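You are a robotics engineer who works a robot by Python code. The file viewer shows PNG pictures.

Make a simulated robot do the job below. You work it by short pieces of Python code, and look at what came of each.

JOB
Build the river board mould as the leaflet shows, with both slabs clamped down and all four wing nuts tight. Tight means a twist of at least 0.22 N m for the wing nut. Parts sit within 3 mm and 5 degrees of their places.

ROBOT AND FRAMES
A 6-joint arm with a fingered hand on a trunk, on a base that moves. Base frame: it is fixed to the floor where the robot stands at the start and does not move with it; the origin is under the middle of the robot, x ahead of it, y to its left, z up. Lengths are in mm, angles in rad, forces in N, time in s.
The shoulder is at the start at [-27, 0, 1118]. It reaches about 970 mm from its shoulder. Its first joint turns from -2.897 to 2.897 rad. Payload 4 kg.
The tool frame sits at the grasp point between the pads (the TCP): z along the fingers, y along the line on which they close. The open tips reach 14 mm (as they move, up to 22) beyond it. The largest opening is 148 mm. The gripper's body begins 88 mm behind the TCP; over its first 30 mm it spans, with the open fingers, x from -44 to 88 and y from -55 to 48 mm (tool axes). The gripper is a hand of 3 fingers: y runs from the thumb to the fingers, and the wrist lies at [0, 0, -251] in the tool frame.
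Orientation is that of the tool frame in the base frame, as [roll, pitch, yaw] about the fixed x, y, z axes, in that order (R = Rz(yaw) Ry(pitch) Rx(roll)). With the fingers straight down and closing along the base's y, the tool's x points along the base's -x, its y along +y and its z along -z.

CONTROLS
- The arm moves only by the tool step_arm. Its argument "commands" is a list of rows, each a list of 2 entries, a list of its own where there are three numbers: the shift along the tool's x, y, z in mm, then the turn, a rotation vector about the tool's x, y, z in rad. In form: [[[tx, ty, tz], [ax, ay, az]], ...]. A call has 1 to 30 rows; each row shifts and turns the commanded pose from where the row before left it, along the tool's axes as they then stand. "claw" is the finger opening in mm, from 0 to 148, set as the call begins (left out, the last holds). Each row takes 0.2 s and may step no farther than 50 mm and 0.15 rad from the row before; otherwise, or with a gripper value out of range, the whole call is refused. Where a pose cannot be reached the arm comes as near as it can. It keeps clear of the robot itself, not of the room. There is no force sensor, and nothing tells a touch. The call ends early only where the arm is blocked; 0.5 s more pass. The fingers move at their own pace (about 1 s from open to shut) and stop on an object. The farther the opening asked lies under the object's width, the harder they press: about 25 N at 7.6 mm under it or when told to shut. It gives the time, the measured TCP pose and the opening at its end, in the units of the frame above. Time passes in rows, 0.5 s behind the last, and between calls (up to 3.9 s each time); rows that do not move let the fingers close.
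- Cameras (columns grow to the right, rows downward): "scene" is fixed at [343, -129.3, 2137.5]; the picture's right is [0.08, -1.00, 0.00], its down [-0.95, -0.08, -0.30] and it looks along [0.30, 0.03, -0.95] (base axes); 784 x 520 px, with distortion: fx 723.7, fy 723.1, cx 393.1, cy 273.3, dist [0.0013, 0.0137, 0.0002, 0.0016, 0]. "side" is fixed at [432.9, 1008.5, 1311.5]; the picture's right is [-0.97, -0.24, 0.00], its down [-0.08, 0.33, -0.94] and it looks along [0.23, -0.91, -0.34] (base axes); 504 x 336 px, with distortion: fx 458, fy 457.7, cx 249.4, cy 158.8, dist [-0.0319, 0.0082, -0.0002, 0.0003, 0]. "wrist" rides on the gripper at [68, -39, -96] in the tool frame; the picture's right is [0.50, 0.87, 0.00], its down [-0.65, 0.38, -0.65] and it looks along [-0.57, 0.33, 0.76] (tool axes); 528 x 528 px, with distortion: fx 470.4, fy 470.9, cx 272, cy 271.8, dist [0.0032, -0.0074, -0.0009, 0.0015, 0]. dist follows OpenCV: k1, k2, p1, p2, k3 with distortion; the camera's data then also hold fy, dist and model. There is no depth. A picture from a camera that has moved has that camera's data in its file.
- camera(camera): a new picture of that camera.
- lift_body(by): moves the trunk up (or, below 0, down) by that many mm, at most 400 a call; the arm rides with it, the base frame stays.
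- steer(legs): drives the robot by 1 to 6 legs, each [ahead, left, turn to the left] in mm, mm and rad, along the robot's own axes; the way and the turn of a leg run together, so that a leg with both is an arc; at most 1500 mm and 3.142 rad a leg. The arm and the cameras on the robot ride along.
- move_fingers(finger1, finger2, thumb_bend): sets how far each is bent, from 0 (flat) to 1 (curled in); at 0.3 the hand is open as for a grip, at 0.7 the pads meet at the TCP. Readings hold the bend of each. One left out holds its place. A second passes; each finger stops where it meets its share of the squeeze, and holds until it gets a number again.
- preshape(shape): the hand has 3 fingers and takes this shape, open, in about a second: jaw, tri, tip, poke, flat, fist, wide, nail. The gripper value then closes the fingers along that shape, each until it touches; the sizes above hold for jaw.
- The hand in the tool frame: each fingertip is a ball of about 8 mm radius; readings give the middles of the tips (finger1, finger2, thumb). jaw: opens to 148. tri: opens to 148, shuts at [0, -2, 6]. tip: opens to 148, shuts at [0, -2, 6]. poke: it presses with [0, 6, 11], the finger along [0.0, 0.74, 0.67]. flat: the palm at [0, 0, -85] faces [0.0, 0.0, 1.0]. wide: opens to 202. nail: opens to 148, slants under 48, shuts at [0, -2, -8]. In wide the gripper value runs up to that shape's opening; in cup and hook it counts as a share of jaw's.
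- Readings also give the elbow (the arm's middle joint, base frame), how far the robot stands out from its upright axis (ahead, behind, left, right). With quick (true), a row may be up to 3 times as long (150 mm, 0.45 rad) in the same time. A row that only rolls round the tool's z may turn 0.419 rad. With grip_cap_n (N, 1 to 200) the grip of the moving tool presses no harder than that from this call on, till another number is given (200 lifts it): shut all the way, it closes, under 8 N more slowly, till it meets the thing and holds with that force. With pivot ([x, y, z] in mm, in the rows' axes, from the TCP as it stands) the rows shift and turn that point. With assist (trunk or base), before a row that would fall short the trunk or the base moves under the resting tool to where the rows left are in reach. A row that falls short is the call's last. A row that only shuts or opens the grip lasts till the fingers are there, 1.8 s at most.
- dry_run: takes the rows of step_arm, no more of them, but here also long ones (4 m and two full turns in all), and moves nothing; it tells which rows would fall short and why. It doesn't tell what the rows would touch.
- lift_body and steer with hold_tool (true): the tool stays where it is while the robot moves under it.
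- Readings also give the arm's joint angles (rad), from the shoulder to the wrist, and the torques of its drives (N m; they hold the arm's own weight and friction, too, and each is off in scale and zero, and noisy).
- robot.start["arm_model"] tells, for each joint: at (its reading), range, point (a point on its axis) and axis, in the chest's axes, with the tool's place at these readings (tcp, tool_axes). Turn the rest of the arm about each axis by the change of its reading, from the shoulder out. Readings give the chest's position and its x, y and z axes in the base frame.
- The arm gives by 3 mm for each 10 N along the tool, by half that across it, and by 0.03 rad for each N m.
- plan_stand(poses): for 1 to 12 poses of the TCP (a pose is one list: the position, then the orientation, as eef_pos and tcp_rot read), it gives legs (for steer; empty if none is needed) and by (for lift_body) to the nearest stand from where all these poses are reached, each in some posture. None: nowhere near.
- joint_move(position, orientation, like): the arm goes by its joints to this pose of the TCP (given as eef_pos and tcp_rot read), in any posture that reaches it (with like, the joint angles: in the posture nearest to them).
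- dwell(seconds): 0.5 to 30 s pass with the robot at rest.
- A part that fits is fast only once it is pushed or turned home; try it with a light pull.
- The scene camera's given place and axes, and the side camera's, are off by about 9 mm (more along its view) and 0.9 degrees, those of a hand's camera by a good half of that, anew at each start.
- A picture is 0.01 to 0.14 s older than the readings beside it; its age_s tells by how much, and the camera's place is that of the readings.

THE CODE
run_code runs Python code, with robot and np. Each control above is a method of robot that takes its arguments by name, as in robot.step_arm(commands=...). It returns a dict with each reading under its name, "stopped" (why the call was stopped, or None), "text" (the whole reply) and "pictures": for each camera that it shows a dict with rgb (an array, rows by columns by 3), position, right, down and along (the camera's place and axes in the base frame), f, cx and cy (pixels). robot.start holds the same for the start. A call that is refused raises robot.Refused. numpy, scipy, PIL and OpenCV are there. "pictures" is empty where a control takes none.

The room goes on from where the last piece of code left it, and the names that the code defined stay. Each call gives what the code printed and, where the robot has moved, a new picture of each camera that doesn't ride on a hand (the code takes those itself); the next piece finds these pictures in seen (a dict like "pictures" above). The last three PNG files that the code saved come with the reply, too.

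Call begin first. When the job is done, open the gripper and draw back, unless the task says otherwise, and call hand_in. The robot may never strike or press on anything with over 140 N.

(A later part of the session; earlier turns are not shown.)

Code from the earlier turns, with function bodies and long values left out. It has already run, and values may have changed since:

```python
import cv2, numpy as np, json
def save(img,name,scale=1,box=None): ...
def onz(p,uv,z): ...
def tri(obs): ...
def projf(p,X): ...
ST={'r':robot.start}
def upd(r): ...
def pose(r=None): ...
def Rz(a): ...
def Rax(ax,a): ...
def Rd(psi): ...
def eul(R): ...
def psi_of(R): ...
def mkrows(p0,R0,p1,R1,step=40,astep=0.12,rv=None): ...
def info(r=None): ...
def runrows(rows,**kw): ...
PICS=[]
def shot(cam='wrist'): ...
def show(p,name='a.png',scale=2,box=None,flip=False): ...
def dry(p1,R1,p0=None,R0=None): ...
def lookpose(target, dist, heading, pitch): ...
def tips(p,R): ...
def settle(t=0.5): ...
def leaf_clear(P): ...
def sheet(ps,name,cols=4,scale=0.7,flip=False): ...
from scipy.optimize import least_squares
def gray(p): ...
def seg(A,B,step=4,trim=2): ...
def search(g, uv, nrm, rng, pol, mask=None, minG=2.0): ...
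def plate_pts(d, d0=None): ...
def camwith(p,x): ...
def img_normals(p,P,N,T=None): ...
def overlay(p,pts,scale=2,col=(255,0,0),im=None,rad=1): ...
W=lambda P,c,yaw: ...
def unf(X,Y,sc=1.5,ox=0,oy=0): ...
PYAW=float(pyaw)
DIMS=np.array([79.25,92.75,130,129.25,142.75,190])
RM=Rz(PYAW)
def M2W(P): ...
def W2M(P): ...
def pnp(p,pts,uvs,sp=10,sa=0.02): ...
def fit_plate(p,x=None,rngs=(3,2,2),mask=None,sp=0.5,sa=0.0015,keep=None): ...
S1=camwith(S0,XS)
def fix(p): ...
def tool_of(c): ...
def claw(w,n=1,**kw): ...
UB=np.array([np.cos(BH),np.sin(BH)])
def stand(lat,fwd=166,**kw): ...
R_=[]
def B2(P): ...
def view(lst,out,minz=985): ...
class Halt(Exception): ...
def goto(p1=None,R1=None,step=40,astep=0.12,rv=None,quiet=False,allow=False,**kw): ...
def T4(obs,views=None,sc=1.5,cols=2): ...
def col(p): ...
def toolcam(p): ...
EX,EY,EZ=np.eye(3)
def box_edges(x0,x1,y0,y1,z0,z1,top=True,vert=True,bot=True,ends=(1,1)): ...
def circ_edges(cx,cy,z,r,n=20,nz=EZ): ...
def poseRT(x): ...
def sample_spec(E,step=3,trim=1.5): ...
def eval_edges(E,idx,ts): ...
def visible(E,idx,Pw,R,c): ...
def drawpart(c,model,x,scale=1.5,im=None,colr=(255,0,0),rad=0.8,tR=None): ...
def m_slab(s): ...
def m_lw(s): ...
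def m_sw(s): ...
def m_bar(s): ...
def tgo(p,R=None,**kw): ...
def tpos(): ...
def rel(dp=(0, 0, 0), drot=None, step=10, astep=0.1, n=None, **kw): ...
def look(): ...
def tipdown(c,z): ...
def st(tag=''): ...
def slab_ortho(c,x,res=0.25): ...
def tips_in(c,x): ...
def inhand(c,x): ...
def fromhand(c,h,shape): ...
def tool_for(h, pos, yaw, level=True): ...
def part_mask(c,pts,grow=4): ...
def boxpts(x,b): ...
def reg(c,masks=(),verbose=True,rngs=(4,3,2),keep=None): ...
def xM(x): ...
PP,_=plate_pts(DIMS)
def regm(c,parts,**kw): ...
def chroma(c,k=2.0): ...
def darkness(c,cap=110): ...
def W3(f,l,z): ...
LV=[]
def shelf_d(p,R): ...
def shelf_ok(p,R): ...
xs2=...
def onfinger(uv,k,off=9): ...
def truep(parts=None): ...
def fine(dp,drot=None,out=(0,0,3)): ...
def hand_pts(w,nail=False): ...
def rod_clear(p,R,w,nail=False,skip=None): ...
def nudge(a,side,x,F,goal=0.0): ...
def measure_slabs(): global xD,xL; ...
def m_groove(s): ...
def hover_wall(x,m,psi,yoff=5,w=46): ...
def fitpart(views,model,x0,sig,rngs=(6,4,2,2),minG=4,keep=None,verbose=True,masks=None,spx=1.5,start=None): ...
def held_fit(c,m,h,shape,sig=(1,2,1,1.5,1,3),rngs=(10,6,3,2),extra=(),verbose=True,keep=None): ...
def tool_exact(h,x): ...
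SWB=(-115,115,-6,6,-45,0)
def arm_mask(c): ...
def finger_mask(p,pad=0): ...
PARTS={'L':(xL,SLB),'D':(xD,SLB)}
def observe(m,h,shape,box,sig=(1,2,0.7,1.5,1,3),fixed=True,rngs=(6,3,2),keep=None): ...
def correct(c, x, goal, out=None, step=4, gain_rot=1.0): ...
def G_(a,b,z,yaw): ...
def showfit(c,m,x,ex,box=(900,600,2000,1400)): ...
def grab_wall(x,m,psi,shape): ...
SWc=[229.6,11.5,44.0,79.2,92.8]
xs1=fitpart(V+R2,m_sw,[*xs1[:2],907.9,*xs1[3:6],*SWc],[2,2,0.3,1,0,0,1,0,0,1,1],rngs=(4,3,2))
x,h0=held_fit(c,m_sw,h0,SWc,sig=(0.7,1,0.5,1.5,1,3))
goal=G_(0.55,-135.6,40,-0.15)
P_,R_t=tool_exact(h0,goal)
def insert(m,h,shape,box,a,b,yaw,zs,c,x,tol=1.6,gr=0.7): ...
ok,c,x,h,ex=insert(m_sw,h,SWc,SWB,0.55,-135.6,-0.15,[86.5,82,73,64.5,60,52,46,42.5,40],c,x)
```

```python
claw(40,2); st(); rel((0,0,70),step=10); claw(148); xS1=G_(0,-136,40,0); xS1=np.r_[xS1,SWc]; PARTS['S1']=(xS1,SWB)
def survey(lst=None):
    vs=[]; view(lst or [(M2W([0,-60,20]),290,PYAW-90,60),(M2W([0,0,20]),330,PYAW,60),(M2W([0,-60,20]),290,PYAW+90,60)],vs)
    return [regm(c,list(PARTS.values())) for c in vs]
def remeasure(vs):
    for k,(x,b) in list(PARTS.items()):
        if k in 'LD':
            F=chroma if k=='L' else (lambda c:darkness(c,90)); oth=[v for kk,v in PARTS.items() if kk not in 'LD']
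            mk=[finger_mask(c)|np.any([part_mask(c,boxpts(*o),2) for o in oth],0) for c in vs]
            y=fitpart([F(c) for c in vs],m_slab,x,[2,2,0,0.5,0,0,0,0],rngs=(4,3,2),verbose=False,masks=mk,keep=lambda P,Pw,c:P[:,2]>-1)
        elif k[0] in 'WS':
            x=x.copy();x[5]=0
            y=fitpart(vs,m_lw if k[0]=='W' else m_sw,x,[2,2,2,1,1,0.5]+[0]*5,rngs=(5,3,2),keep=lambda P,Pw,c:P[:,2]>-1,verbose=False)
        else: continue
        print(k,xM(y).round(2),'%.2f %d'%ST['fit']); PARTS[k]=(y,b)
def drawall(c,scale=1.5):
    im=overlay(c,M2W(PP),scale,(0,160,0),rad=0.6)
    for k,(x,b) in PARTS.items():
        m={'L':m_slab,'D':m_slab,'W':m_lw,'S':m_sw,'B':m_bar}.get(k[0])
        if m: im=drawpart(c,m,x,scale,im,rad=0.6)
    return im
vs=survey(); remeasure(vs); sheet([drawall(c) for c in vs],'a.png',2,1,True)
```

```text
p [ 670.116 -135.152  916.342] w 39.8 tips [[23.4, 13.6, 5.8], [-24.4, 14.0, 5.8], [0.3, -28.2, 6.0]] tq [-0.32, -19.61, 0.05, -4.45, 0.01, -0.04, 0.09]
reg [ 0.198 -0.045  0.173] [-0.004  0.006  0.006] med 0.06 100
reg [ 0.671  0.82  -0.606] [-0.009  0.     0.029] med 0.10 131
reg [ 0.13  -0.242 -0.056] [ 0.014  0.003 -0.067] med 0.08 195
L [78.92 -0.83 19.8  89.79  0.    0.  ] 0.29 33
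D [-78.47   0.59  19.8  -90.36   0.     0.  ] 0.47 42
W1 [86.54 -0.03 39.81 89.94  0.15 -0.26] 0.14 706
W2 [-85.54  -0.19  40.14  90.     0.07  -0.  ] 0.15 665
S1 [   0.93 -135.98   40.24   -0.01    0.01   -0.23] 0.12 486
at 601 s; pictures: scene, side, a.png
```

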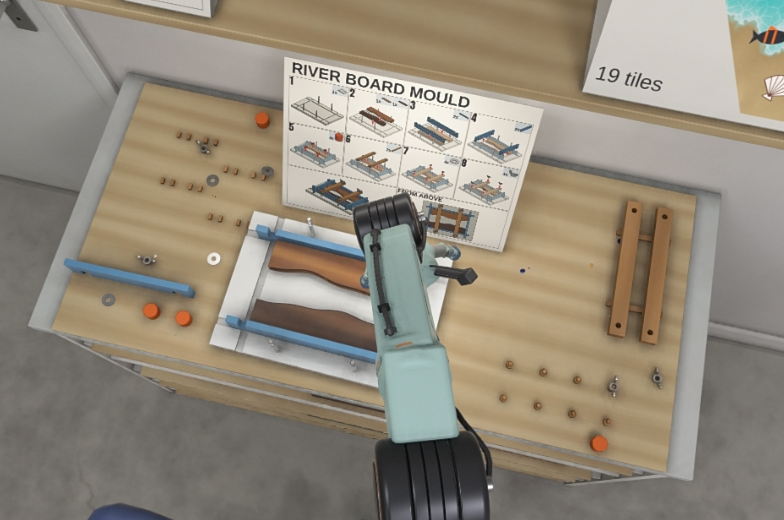

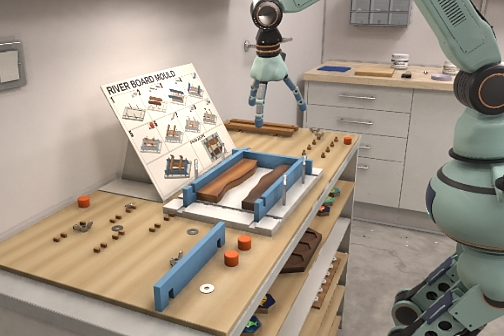

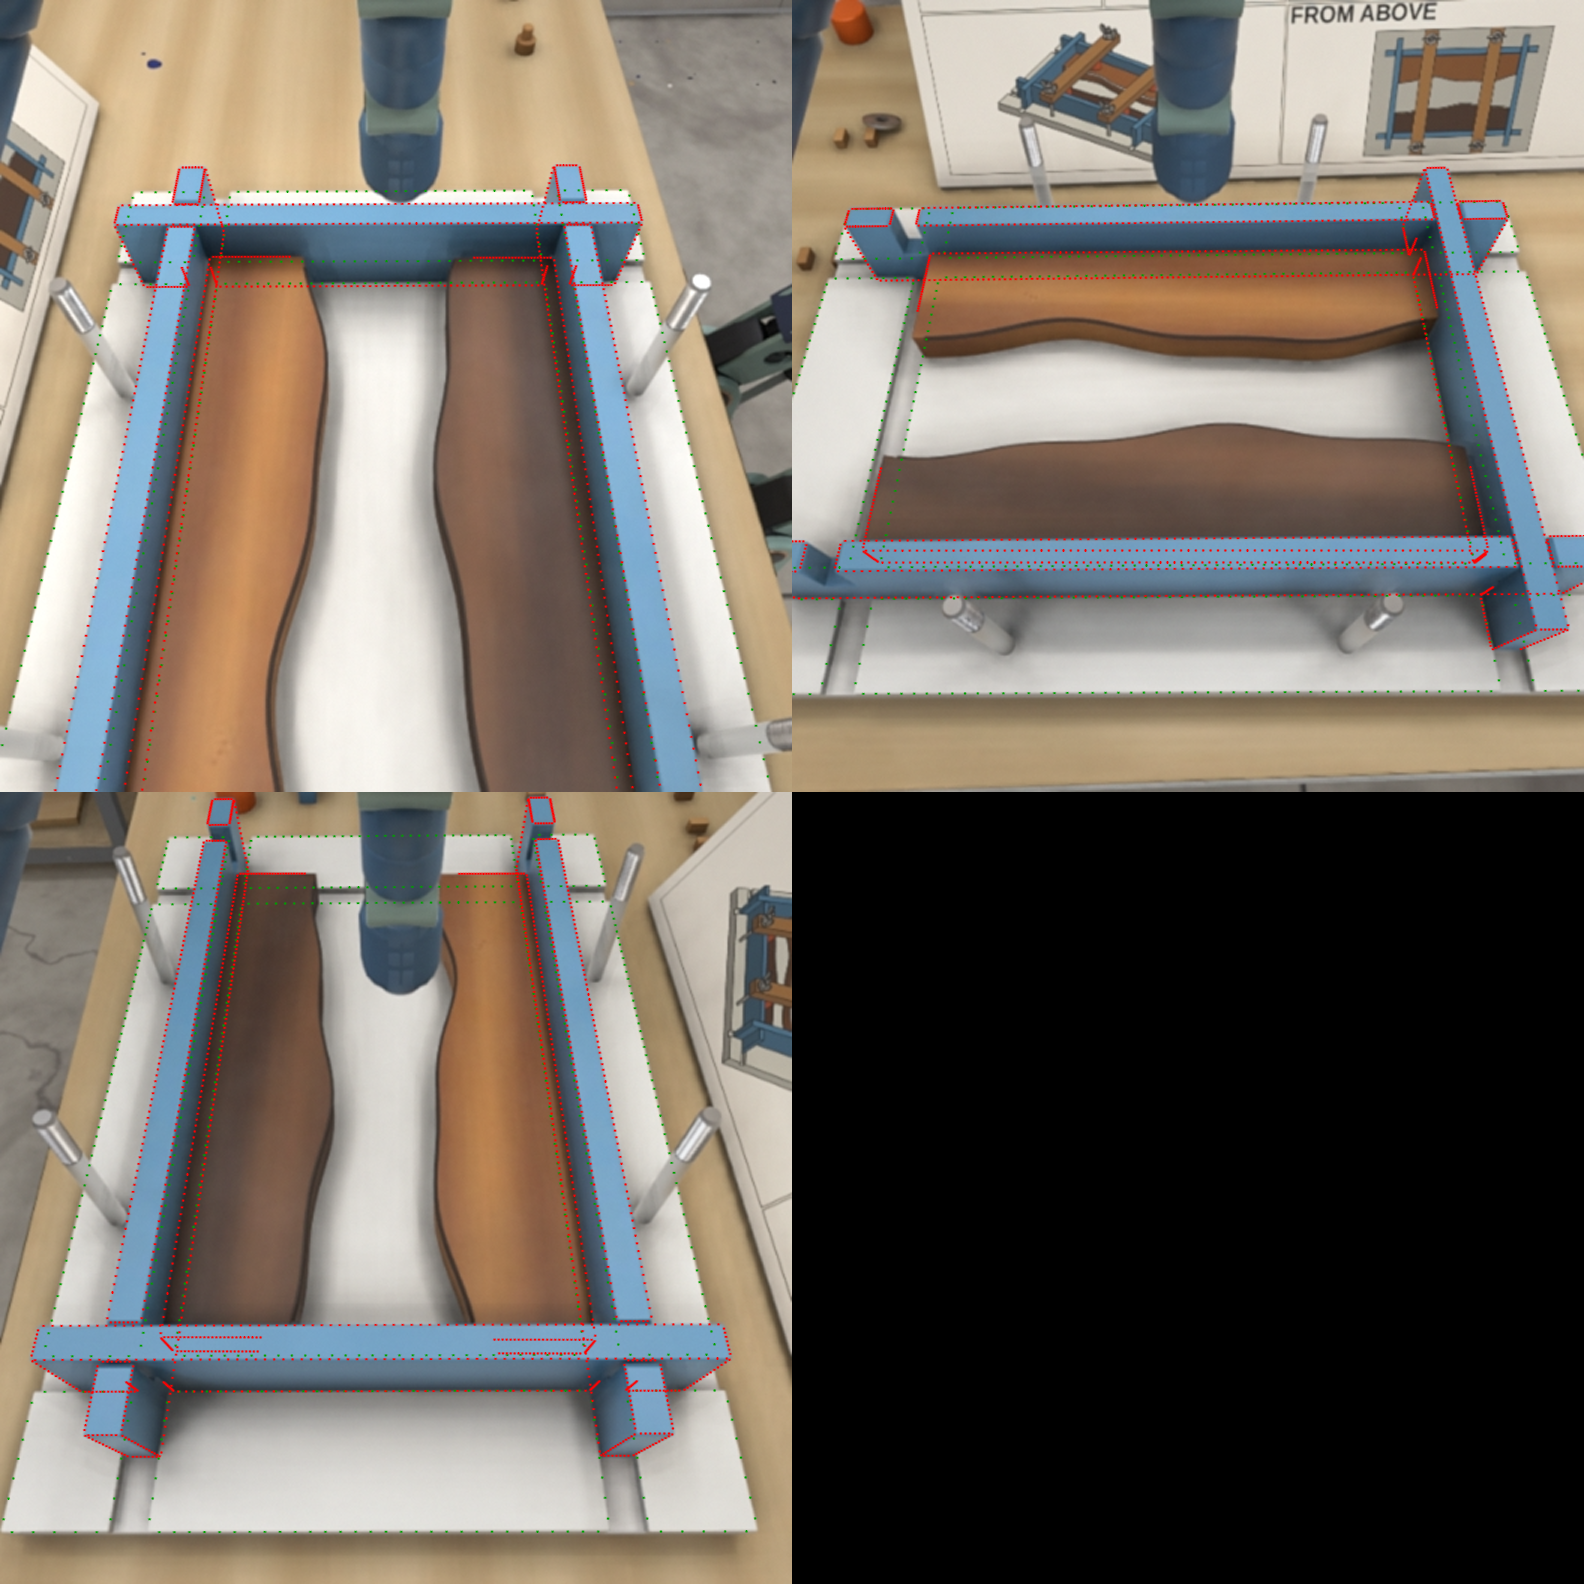

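```python
def ref_points():
    P,N=plate_pts(DIMS); Pw=[M2W(P)];Tw=[np.cross(N,EZ)@RM.T];Nw=[N@RM.T];lay=[np.zeros(len(P))]
    for k,(x,b) in PARTS.items():
        if k[0] in 'WSB':
            E={'W':m_lw,'S':m_sw,'B':m_bar}[k[0]](x[6:]); E=[e for e in E if e[0][2]>-0.1 and e[1][2]>-0.1 and np.linalg.norm(np.subtract(e[0],e[1]))>5]
            idx,ts=sample_spec(E,5,2);p,T=eval_edges(E,idx,ts);t,R=poseRT(x)
            Pw.append(p@R.T+t);Tw.append(T@R.T);Nw.append(0*T);lay.append(np.full(len(p),2 if k[0]=='B' else 1))
    return np.vstack(Pw),np.vstack(Tw),np.vstack(Nw),np.concatenate(lay)
def regm(c,parts,verbose=True,rngs=(4,3,2),extra_mask=None):
    # parts: list of (x,box); those not in PARTS are held ones and hide everything
    Pw,Tw,Nw,lay=ref_points(); fm=finger_mask(c)
    if extra_mask is not None: fm=fm|extra_mask
    own=[id(v[0]) for v in PARTS.values()]
    for x,b in parts:
        if id(x) not in own: fm=fm|part_mask(c,boxpts(x,b))
    m1=fm.copy()
    for k,v in PARTS.items():
        if k[0] in 'BP': m1|=part_mask(c,boxpts(*v),3)
    for a in(-112,112):
        for b in(-70,70):
            m1|=part_mask(c,M2W([[a+i,b+j,k] for i in(-4,4) for j in(-4,4) for k in(0,25,50,76)]),3)
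            fm=fm|part_mask(c,M2W([[a+i,b+j,k] for i in(-4,4) for j in(-4,4) for k in(58,76)]),3)
    m0=m1.copy()
    for k,v in PARTS.items(): m0|=part_mask(c,boxpts(*v),3)
    d=np.zeros(6);S=np.array([.5,.5,.5,.0008,.0008,.0008])
    for rng in rngs:
        q=camwith(c,d);uv=projf(q,Pw);tg=projf(q,Pw+Tw*.3)-uv;n=np.stack([-tg[:,1],tg[:,0]],1);n/=np.linalg.norm(n,axis=1)[:,None]+1e-9
        sg=np.sign(((projf(q,Pw+Nw*.5)-uv)*n).sum(1));m=uv.copy();ok=np.zeros(len(uv),bool)
        k=lay==0; m[k],ok[k],_=search(gray(c),uv[k],n[k],rng,sg[k],m0,3)
        for l,mk in((1,m1),(2,fm)):
            k=lay==l
            if k.any(): m[k],ok[k],_=search(col(c),uv[k],n[k],rng,0,mk,5)
        fs=max(.6,rng/3)
        res=lambda d:((projf(camwith(c,d),Pw[ok])-m[ok])*n[ok]).sum(1)
        def f(d): r=res(d); return np.r_[np.sign(r)*fs*np.sqrt(np.log1p((r/fs)**2))/1.2,d/S]
        d=least_squares(f,d,x_scale=S,max_nfev=20).x
    q=camwith(c,d); ST['reg']=(q['position']-c['position'],ok.sum(),np.median(np.abs(res(d))) if ok.any() else 9)
    if verbose or np.linalg.norm(d[:3])>2: print('reg',ST['reg'][0].round(2),'med %.2f'%ST['reg'][2],ok.sum())
    return q
for v in vs[:1]: regm(fix(PICS[v['id']]),list(PARTS.values()))
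tgo(W3(660,-50,1020),Rd(-30),claw=46); stand(330,190)
xs2[2]=907.9; xs2[6:]=SWc
cg,xg,h0=grab_wall(xs2,m_sw,xs2[3]-180,SWc)
rel((0,0,8),step=2); c=look(); x,h0=held_fit(c,m_sw,h0,SWc,sig=(0.7,1,0.5,1.5,1,3))
save(drawpart(c,m_sw,x,2)[::-1,::-1],'a.png')
```

```text
reg [ 0.33 -0.25  0.16] med 0.10 445
stand: fwd 192 lat 327 head -0.142
fit [699.56 359.01 907.9   81.58   0.     0.   229.6   11.5   44.    79.2   92.8 ] med 0.32 px n [207] sd [0.07 0.37 0.05]
in hand [-1.183 -5.319 21.624]
 p [704.916 358.648 904.342] w 48.4 tips [[27.3, 15.3, 5.3], [-27.1, 15.8, 5.7], [-0.5, -31.6, 4.7]] tq [-0.16, -19.69, 0.27, -3.65, 0.1, -0.02, 0.05]
 p [704.816 358.648 904.742] w 18.7 tips [[5.2, 5.9, 2.9], [-6.2, 5.7, 2.2], [-0.1, -15.5, 5.6]] tq [-0.38, -18.87, 0.86, -4.38, 0.11, 0.15, 0.11]
fit [698.95 359.04 907.99  81.44  -0.01  -2.22 229.6   11.5   44.    79.2   92.8 ] med 0.18 px n [166] sd [0.14 0.82 0.27 0.06 0.17 0.15]
hand [-0.42 -5.35 -3.77] ypr [81.43 -0.35 -2.36] pos [699.1 359.6 916.1] fit 0.12 172 tips [[5.2, 5.9, 2.9], [-6.2, 5.7, 2.2], [-0.1, -15.5, 5.6]]
at 619 s; pictures: scene, side, a.png
```

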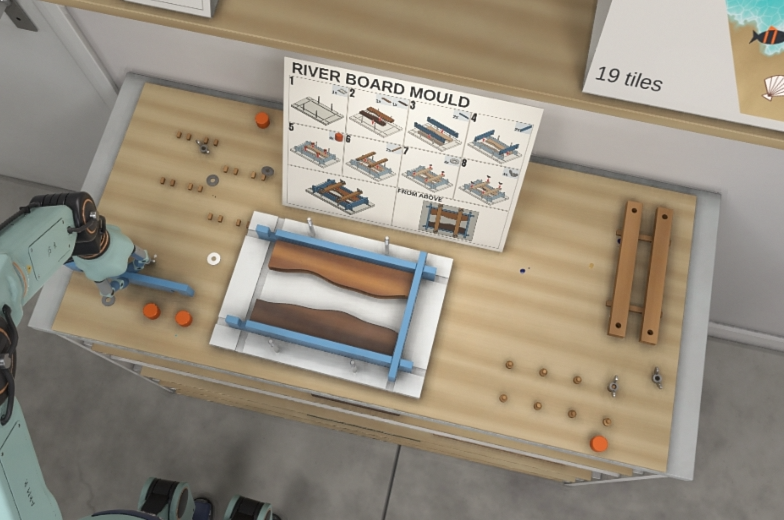

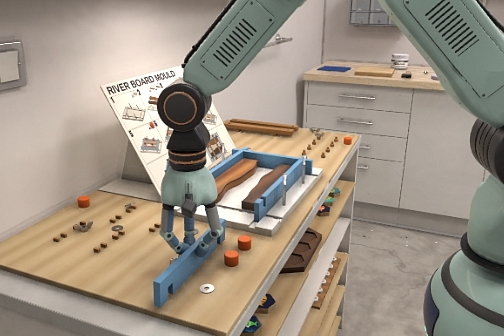

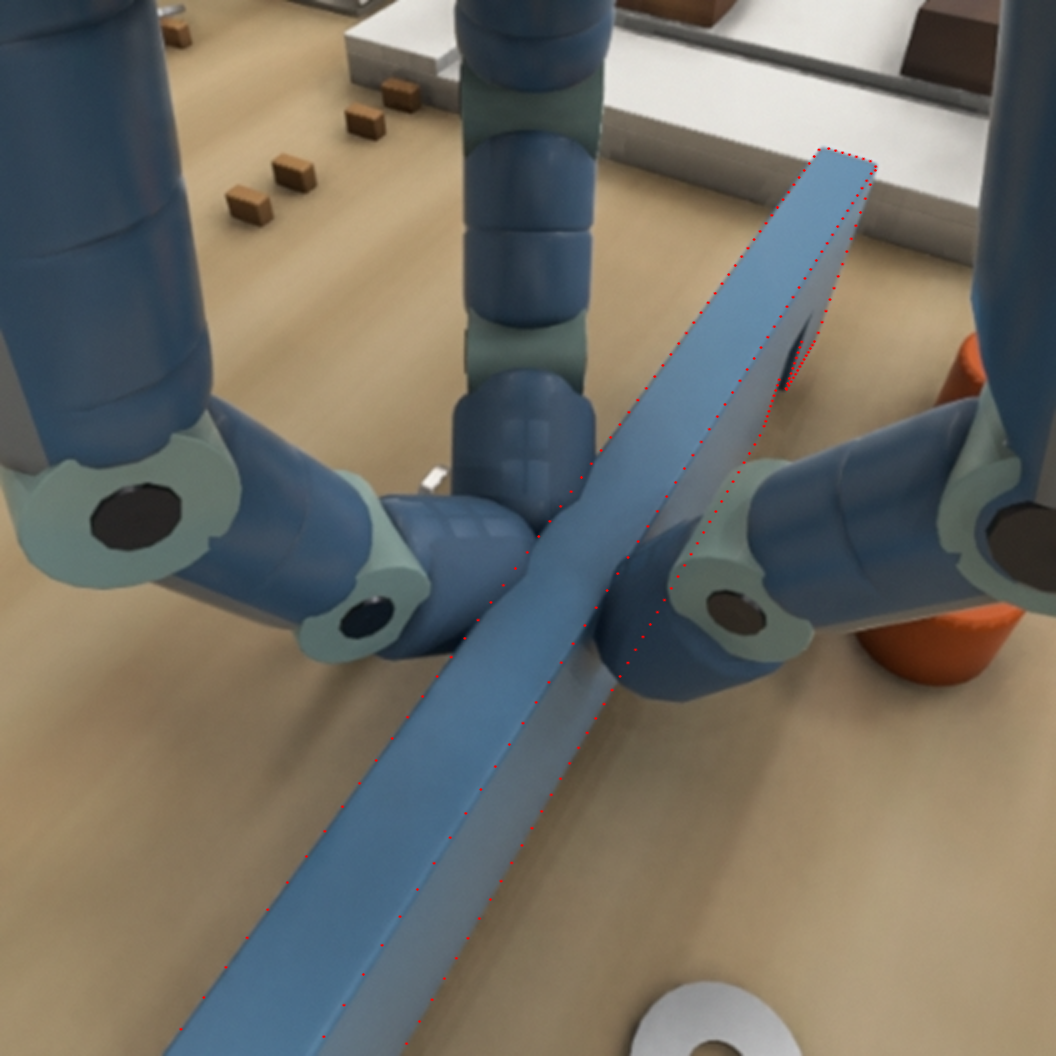

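```python
rel((0,0,95),step=10); tgo(W3(690,400,1008),Rd(-190),step=18,astep=0.07)
goal=G_(0.5,135.75,40,0); P_,R_t=tool_exact(h0,goal)
tgo(P_+[0,0,90],R_t,step=18); tgo(P_+[0,0,55],R_t,step=10)
c,x,h,ex=observe(m_sw,h0,SWc,SWB); print(ST['reg'])
correct(c,x,G_(0.5,135.75,88,0)); c,x,h,ex=observe(m_sw,h0,SWc,SWB); print(ST['reg'])
showfit(c,m_sw,x,ex,(900,700,2000,1500))
```

```text
M [  1.6  134.85  92.53  -0.25   0.02   0.34] hand [-0.5 -4.9 -3. ] fit 0.23 563 tq -20.27 -5.85
(array([ 0.135,  0.235, -0.231]), np.int64(63), np.float64(0.07403123175667944))
M [  0.54 135.97  88.19   0.21  -0.16  -0.2 ] hand [-0.4 -4.9 -3. ] fit 0.20 553 tq -20.25 -6.1
(array([-0.068, -0.543, -0.012]), np.int64(63), np.float64(0.04154417756055541))
at 632 s; pictures: scene, side, a.png, b.png
```

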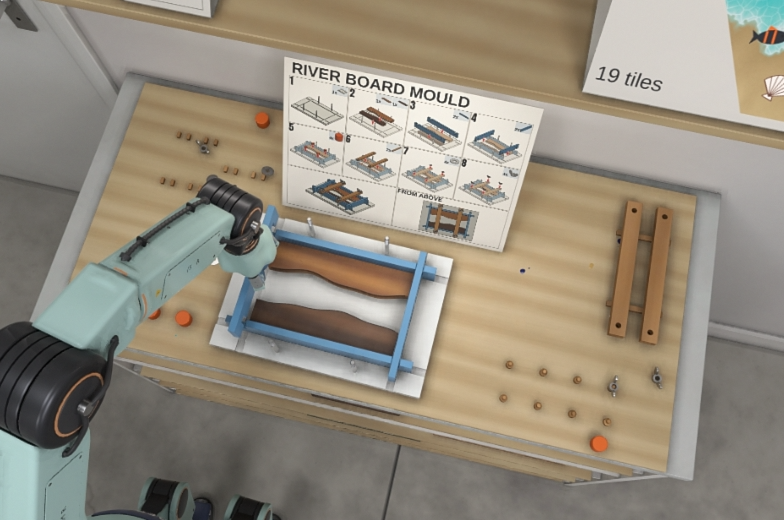

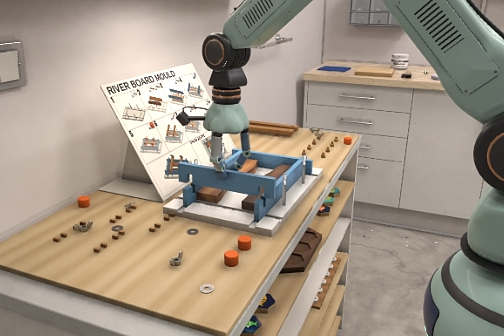

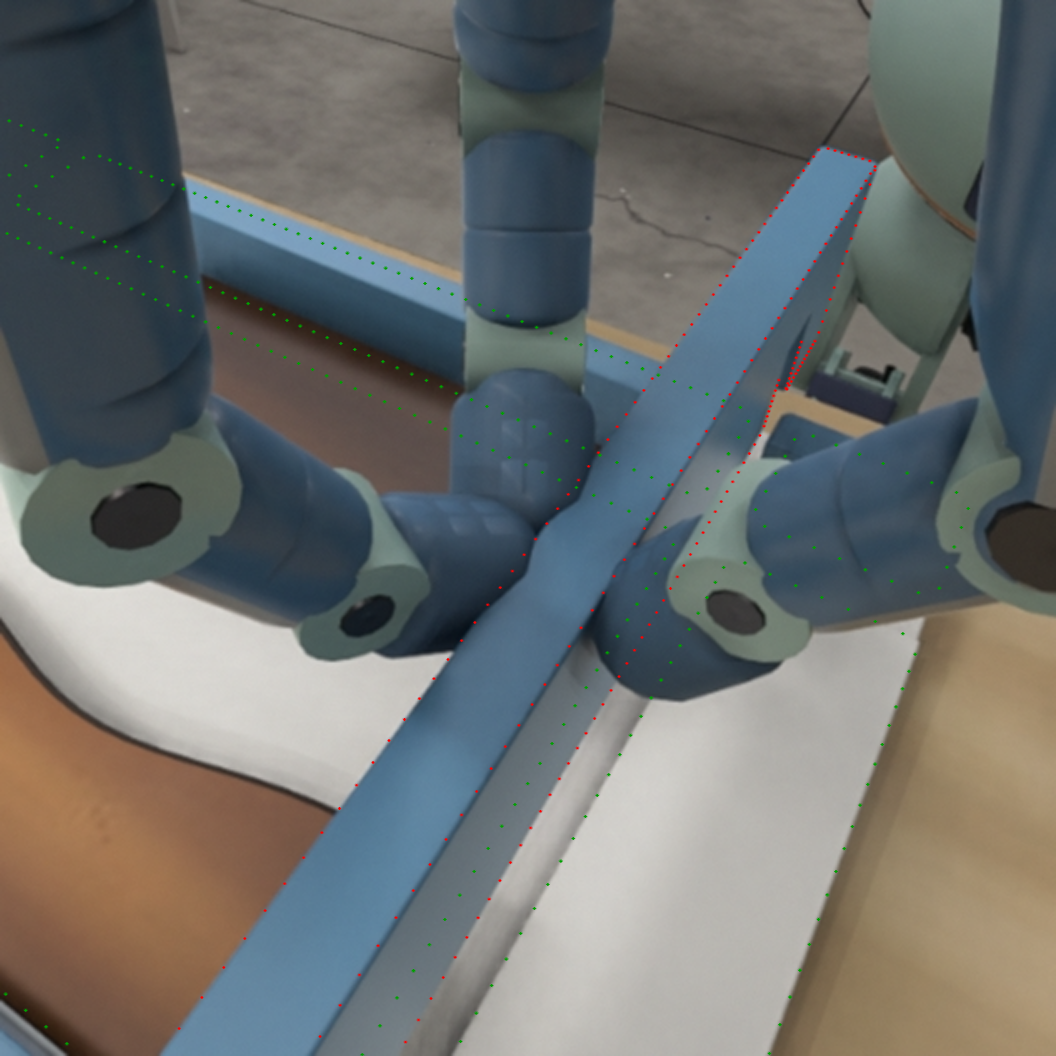

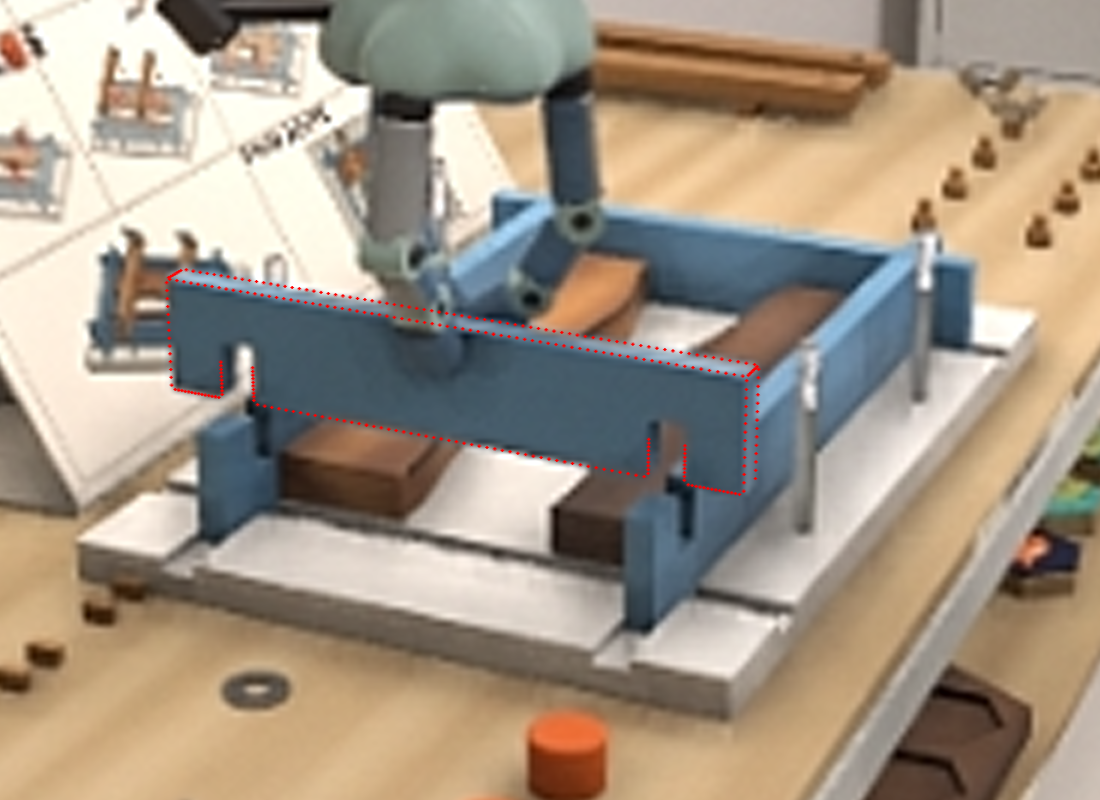

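```python
def insert(m,h,shape,box,a,b,yaw,zs,c,x,tol=1.6,gr=0.5,gp=0.6,**kw):
    tq0=ST['r']['joint torques'][1]
    for z in zs:
        xm=xM(x); aa=xm[0]+np.clip(gp*(a-xm[0]),-.8,.8); bb=xm[1]+np.clip(gp*(b-xm[1]),-.8,.8)
        correct(c,x,G_(aa,bb,z,yaw),step=2.5,gain_rot=gr); c,x,h,ex=observe(m,h,shape,box,**kw)
        if xM(x)[2]>z+tol or ST['r']['joint torques'][1]-tq0>2.5 or abs(x[4])>1.3: print('held up at',z); return False,c,x,h,ex
    return True,c,x,h,ex
ok,c,x,h,ex=insert(m_sw,h,SWc,SWB,0.5,135.8,0,[82,73,64.5,60,52,46,42.5,40.2],c,x)
showfit(c,m_sw,x,ex,(900,700,2000,1500))
```

```text
M [  0.48 135.89  81.17   0.2   -0.13  -0.17] hand [-0.5 -4.9 -2.9] fit 0.20 553 tq -20.33 -5.38
M [  1.17 135.64  73.02  -0.33   0.5   -0.17] hand [ 0.2 -4.9 -2.8] fit 0.30 547 tq -20.87 -5.53
M [  1.09 136.38  64.79  -0.22   0.38   0.45] hand [ 0.2 -4.9 -3. ] fit 0.28 526 tq -20.88 -5.62
M [  0.47 135.86  60.17  -0.03   0.02  -0.12] hand [ 0.2 -4.9 -3. ] fit 0.22 524 tq -20.78 -5.68
M [  0.73 135.74  51.91   0.03  -0.23  -0.13] hand [-0.  -4.8 -2.8] fit 0.26 490 tq -20.84 -5.44
M [  0.21 135.71  45.17  -0.12   0.06  -0.54] hand [ 0.5 -4.8 -2.8] fit 0.30 536 tq -20.88 -5.12
M [  0.24 135.63  43.33   0.13   0.25  -0.35] hand [-0.8 -4.7 -2.6] fit 0.22 513 tq -21.06 -5.41
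M [ -0.3  136.4   40.26  -0.02  -0.03  -1.18] hand [-0.8 -4.8 -3.2] fit 0.30 506 tq -21.22 -5.03
at 643 s; pictures: scene, side, a.png, b.png
```

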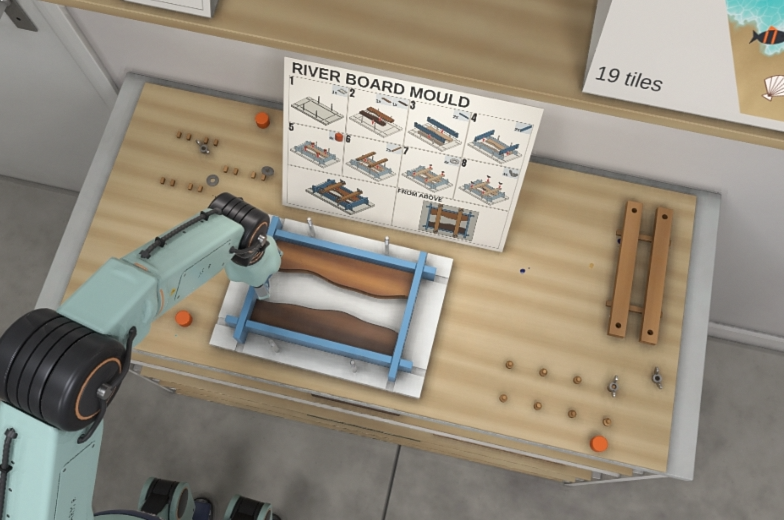

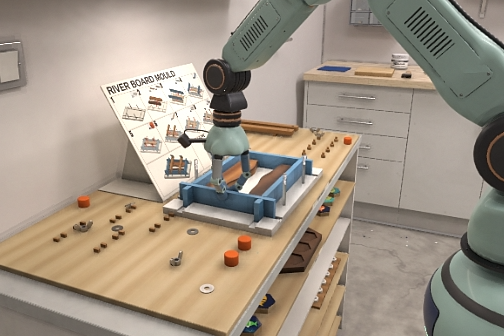

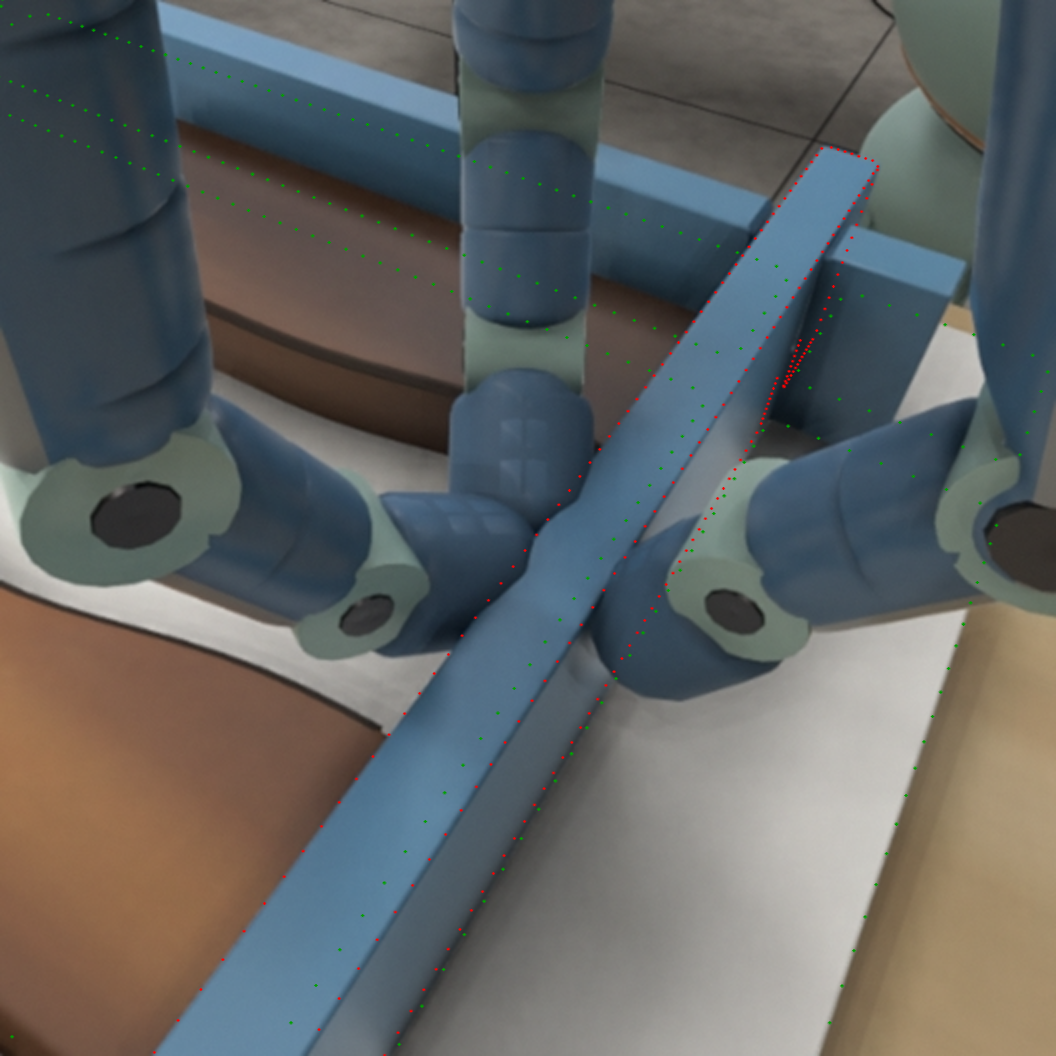

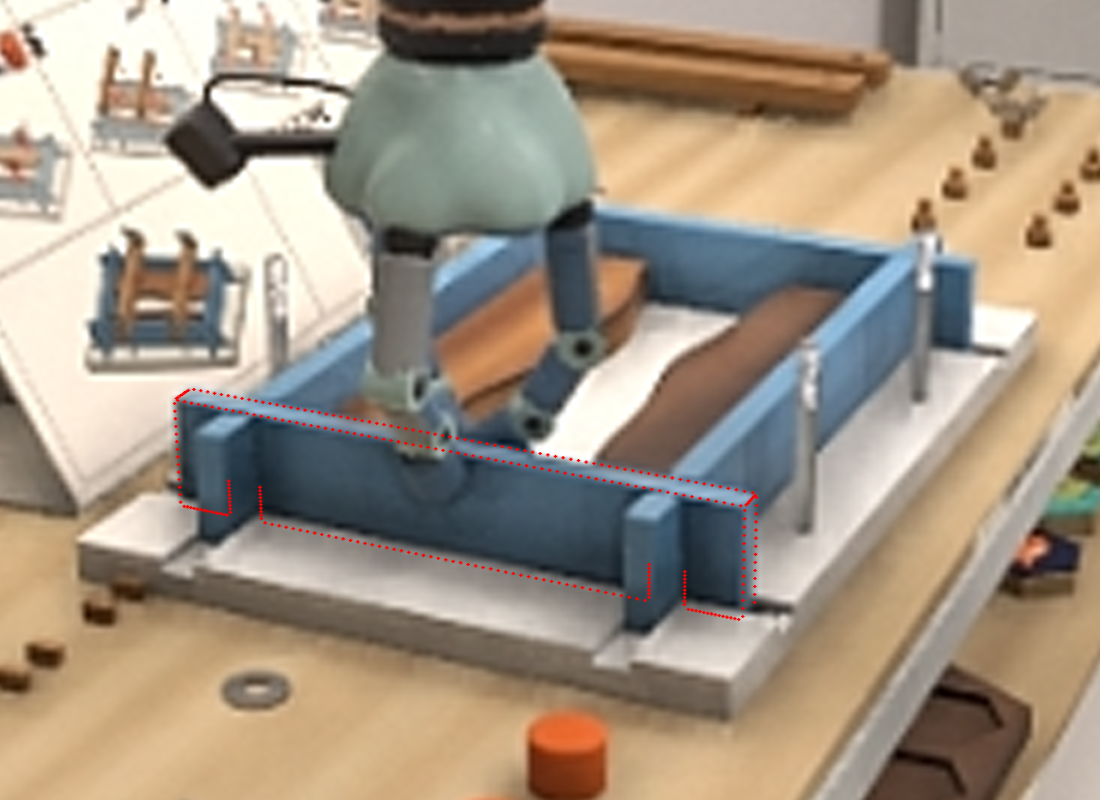

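```python
claw(40,2); rel((0,0,70),step=10); claw(148); PARTS['S2']=(x,SWB)
vs=survey([(M2W([0,70,20]),290,PYAW-90,60),(M2W([0,30,20]),320,PYAW,60)]); remeasure(vs)
def m_cyl(s,n=28):
    r,H=s[:2]; E=[]
    for t in np.linspace(0,2*np.pi,n+1)[:-1]:
        u=np.array([np.cos(t),np.sin(t),0]);tg=np.array([-u[1],u[0],0])*.1
        E+=[(u*r-tg,u*r+tg,EZ,EZ),(u*r-tg-H*EZ,u*r+tg-H*EZ,u,u)]
    return E
PV=[]; view([(W3(590,400,880),250,20,58)],PV,minz=950)
pk={}
for k,uv in dict(A=(183,317),B=(151,310),C=(262,118),D=(599,443)).items():
    X=onz(S1,uv,886); V=[c for c in LV+PV+R_+[fix(q) for q in PICS[2:4]] if (abs(projf(c,X)[0]-264)<245).all()]
    if k in 'AB': V=[LV[2],LV[4]]+PV
    pk[k]=fitpart(V,m_cyl,[*X,0,0,0,13,23],[3,3,2,0,0,0,2,3],rngs=(6,4,3,2)); print(k,B2(pk[k][:3]))
sheet([drawall(c) for c in vs]+[drawpart(c,m_cyl,pk['A'],1.5,drawpart(c,m_cyl,pk['B'])) for c in PV+[LV[4]]],'a.png',2,1,True)
```

```text
reg [ 0.53  0.22 -0.67] med 0.14 660
reg [-0.22 -0.04  0.01] med 0.19 596
L [78.92 -0.83 19.8  89.79  0.    0.  ] 9.00 0
D [-78.47   0.59  19.8  -90.36   0.     0.  ] 9.00 0
W1 [86.56 -0.2  39.84 90.06 -0.09 -0.29] 0.13 496
W2 [-85.55  -0.16  40.26  90.01   0.07   0.03] 0.09 457
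S1 [   0.92 -136.01   40.04    0.03   -0.07   -0.2 ] 0.10 225
S2 [  0.23 136.27  40.12   0.01   0.01   0.16] 0.12 331
fit [635.92 254.66 883.61   0.     0.     0.    12.64  19.63] med 0.55 px n [39, 41, 39] sd [0.17 0.21 0.28 0.14 0.58]
A [594.639 340.072 883.606]
fit [644.82 313.96 883.56   0.     0.     0.    12.64  19.55] med 0.46 px n [38, 41, 40] sd [0.17 0.19 0.27 0.14 0.57]
B [595.264 400.04  883.564]
fit [1040.66  167.4   883.      0.      0.      0.     12.67   18.82] med 0.42 px n [42, 11, 42, 41] sd [0.46 0.25 0.36 0.22 0.49]
C [1007.555  309.567  883.002]
fit [ 474.71 -478.21  884.13    0.      0.      0.     12.58   20.05] med 0.30 px n [39, 40] sd [0.42 0.31 0.78 0.18 0.86]
D [ 536.225 -408.035  884.127]
at 657 s; pictures: scene, side, a.png
```

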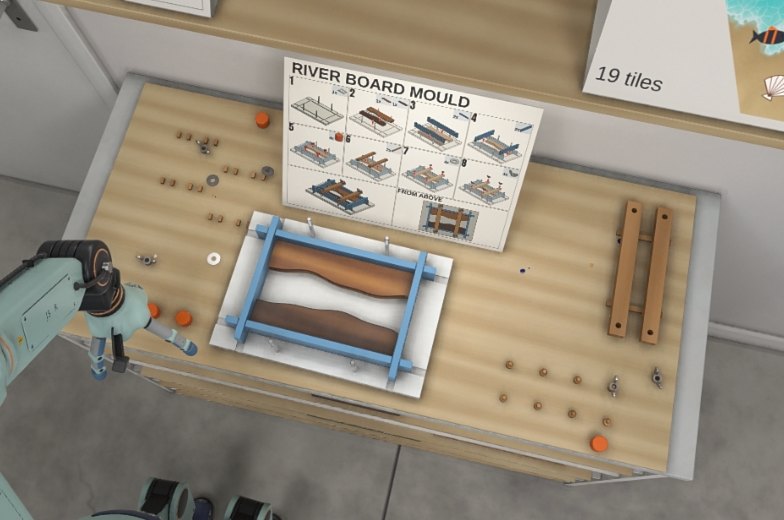

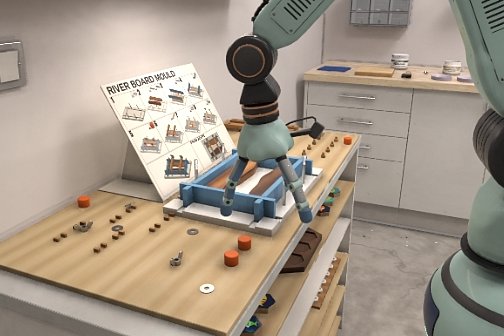

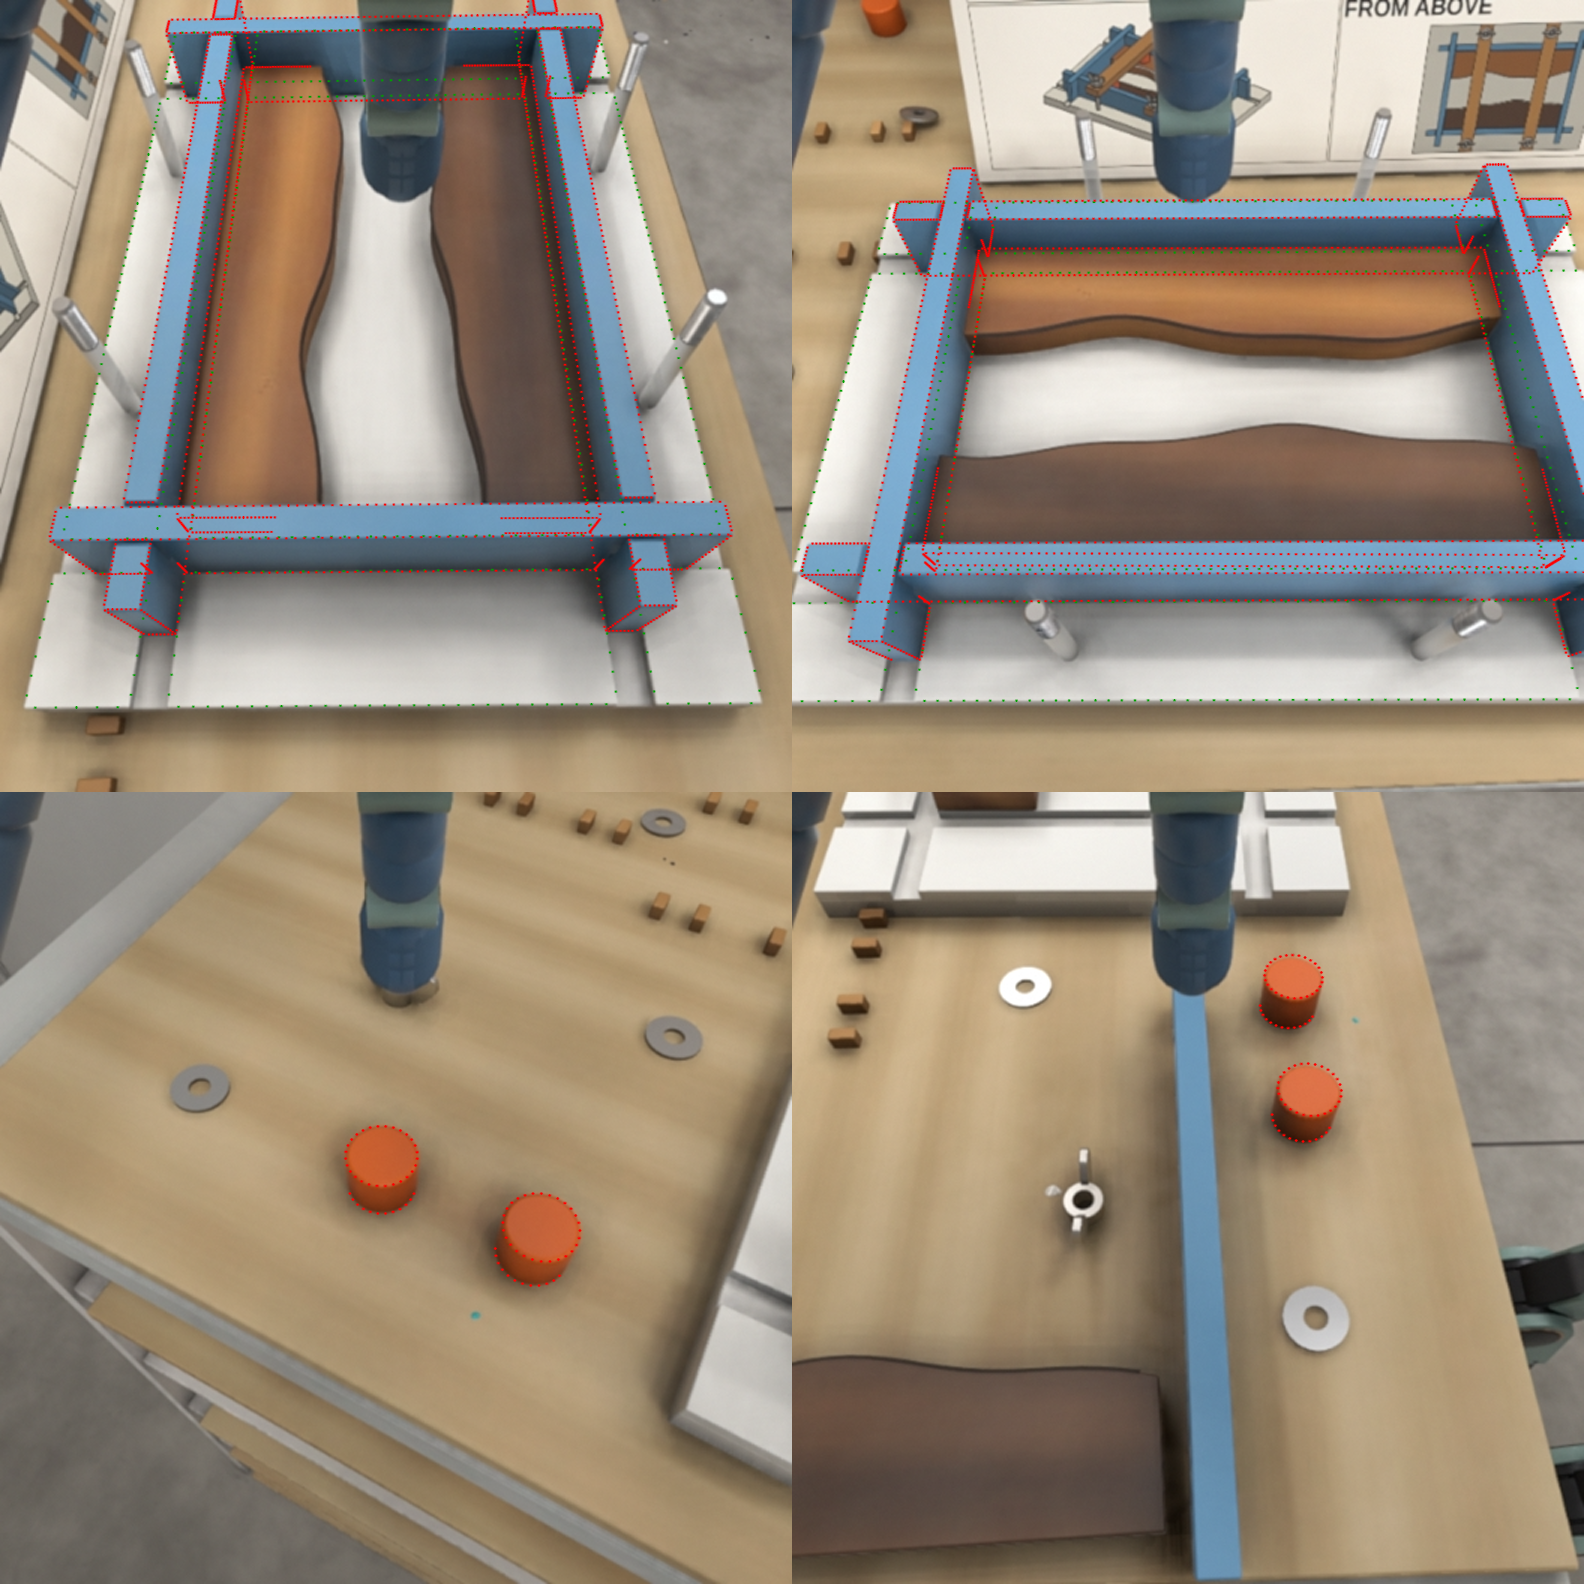

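```python
PK=[12.7,20.3]; ZP=884.0
def pick_puck(x,psi,R=None,dz=0.5):
    Rt=Rd(psi) if R is None else R; x=np.r_[x[:2],ZP,0,0,0,PK]; G=x[:3]+[0,0,dz-6]-Rt@[0,0,6]
    tgo(G-Rt[:,2]*70,Rt,claw=46); tgo(G-Rt[:,2]*24,Rt,step=12); c=look()
    y=fitpart([c],m_cyl,x,[2,2,0,0,0,0,0.5,0],rngs=(10,6,3,2)); y[6]=PK[0]
    if ST['fit'][0]>0.9 or ST['fit'][1]<12 or np.linalg.norm(y[:2]-x[:2])>4: save(drawpart(c,m_cyl,y)[::-1,::-1],'a.png'); raise Halt('moved')
    pt,Rr=tool_of(c); rel(y[:3]+[0,0,dz-6]-Rr@[0,0,6]-pt,step=6); st()
    claw(30,1,grip_cap_n=10); claw(16,2); cg=look(); st()
    xg=fitpart([cg],m_cyl,y,[2,2,0.3,0,0,0,0,0],rngs=(8,4,3,2),masks=[finger_mask(cg,-3)]); h=inhand(cg,xg); print(h[0])
    rel((0,0,8),step=3); c=look(); st()
    sheet([drawpart(cg,m_cyl,xg),drawpart(c,m_cyl,fromhand(c,h,PK))],'a.png',2,1,True)
    return h
h0=pick_puck(pk['A'],-40)
```

```text
fit [635.44 255.22 884.     0.     0.     0.    12.51  20.3 ] med 0.38 px n [39] sd [0.14 0.15 0.11]
 p [634.916 254.948 884.242] w 45.3 tips [[26.3, 15.0, 6.6], [-26.9, 15.1, 6.6], [0.0, -30.6, 6.6]] tq [0.95, -17.19, 0.15, -3.44, 0.05, -0.04, 0.1]
 p [635.016 254.948 884.442] w 22.3 tips [[16.2, 8.5, 5.3], [-15.2, 8.9, 5.4], [0.0, -17.7, 6.3]] tq [0.42, -16.64, 0.17, -3.47, 0.04, 0.04, 0.05]
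fit [636.44 255.78 883.92   0.     0.     0.    12.7   20.3 ] med 0.67 px n [23] sd [0.26 0.21 0.29]
[-0.324  0.93   0.395]
 p [635.616 256.248 892.342] w 22.3 tips [[16.2, 8.5, 5.3], [-15.2, 8.9, 5.4], [0.0, -17.7, 6.3]] tq [0.28, -16.03, -0.09, -3.4, -0.06, 0.04, 0.07]
at 666 s; pictures: scene, side, a.png
```

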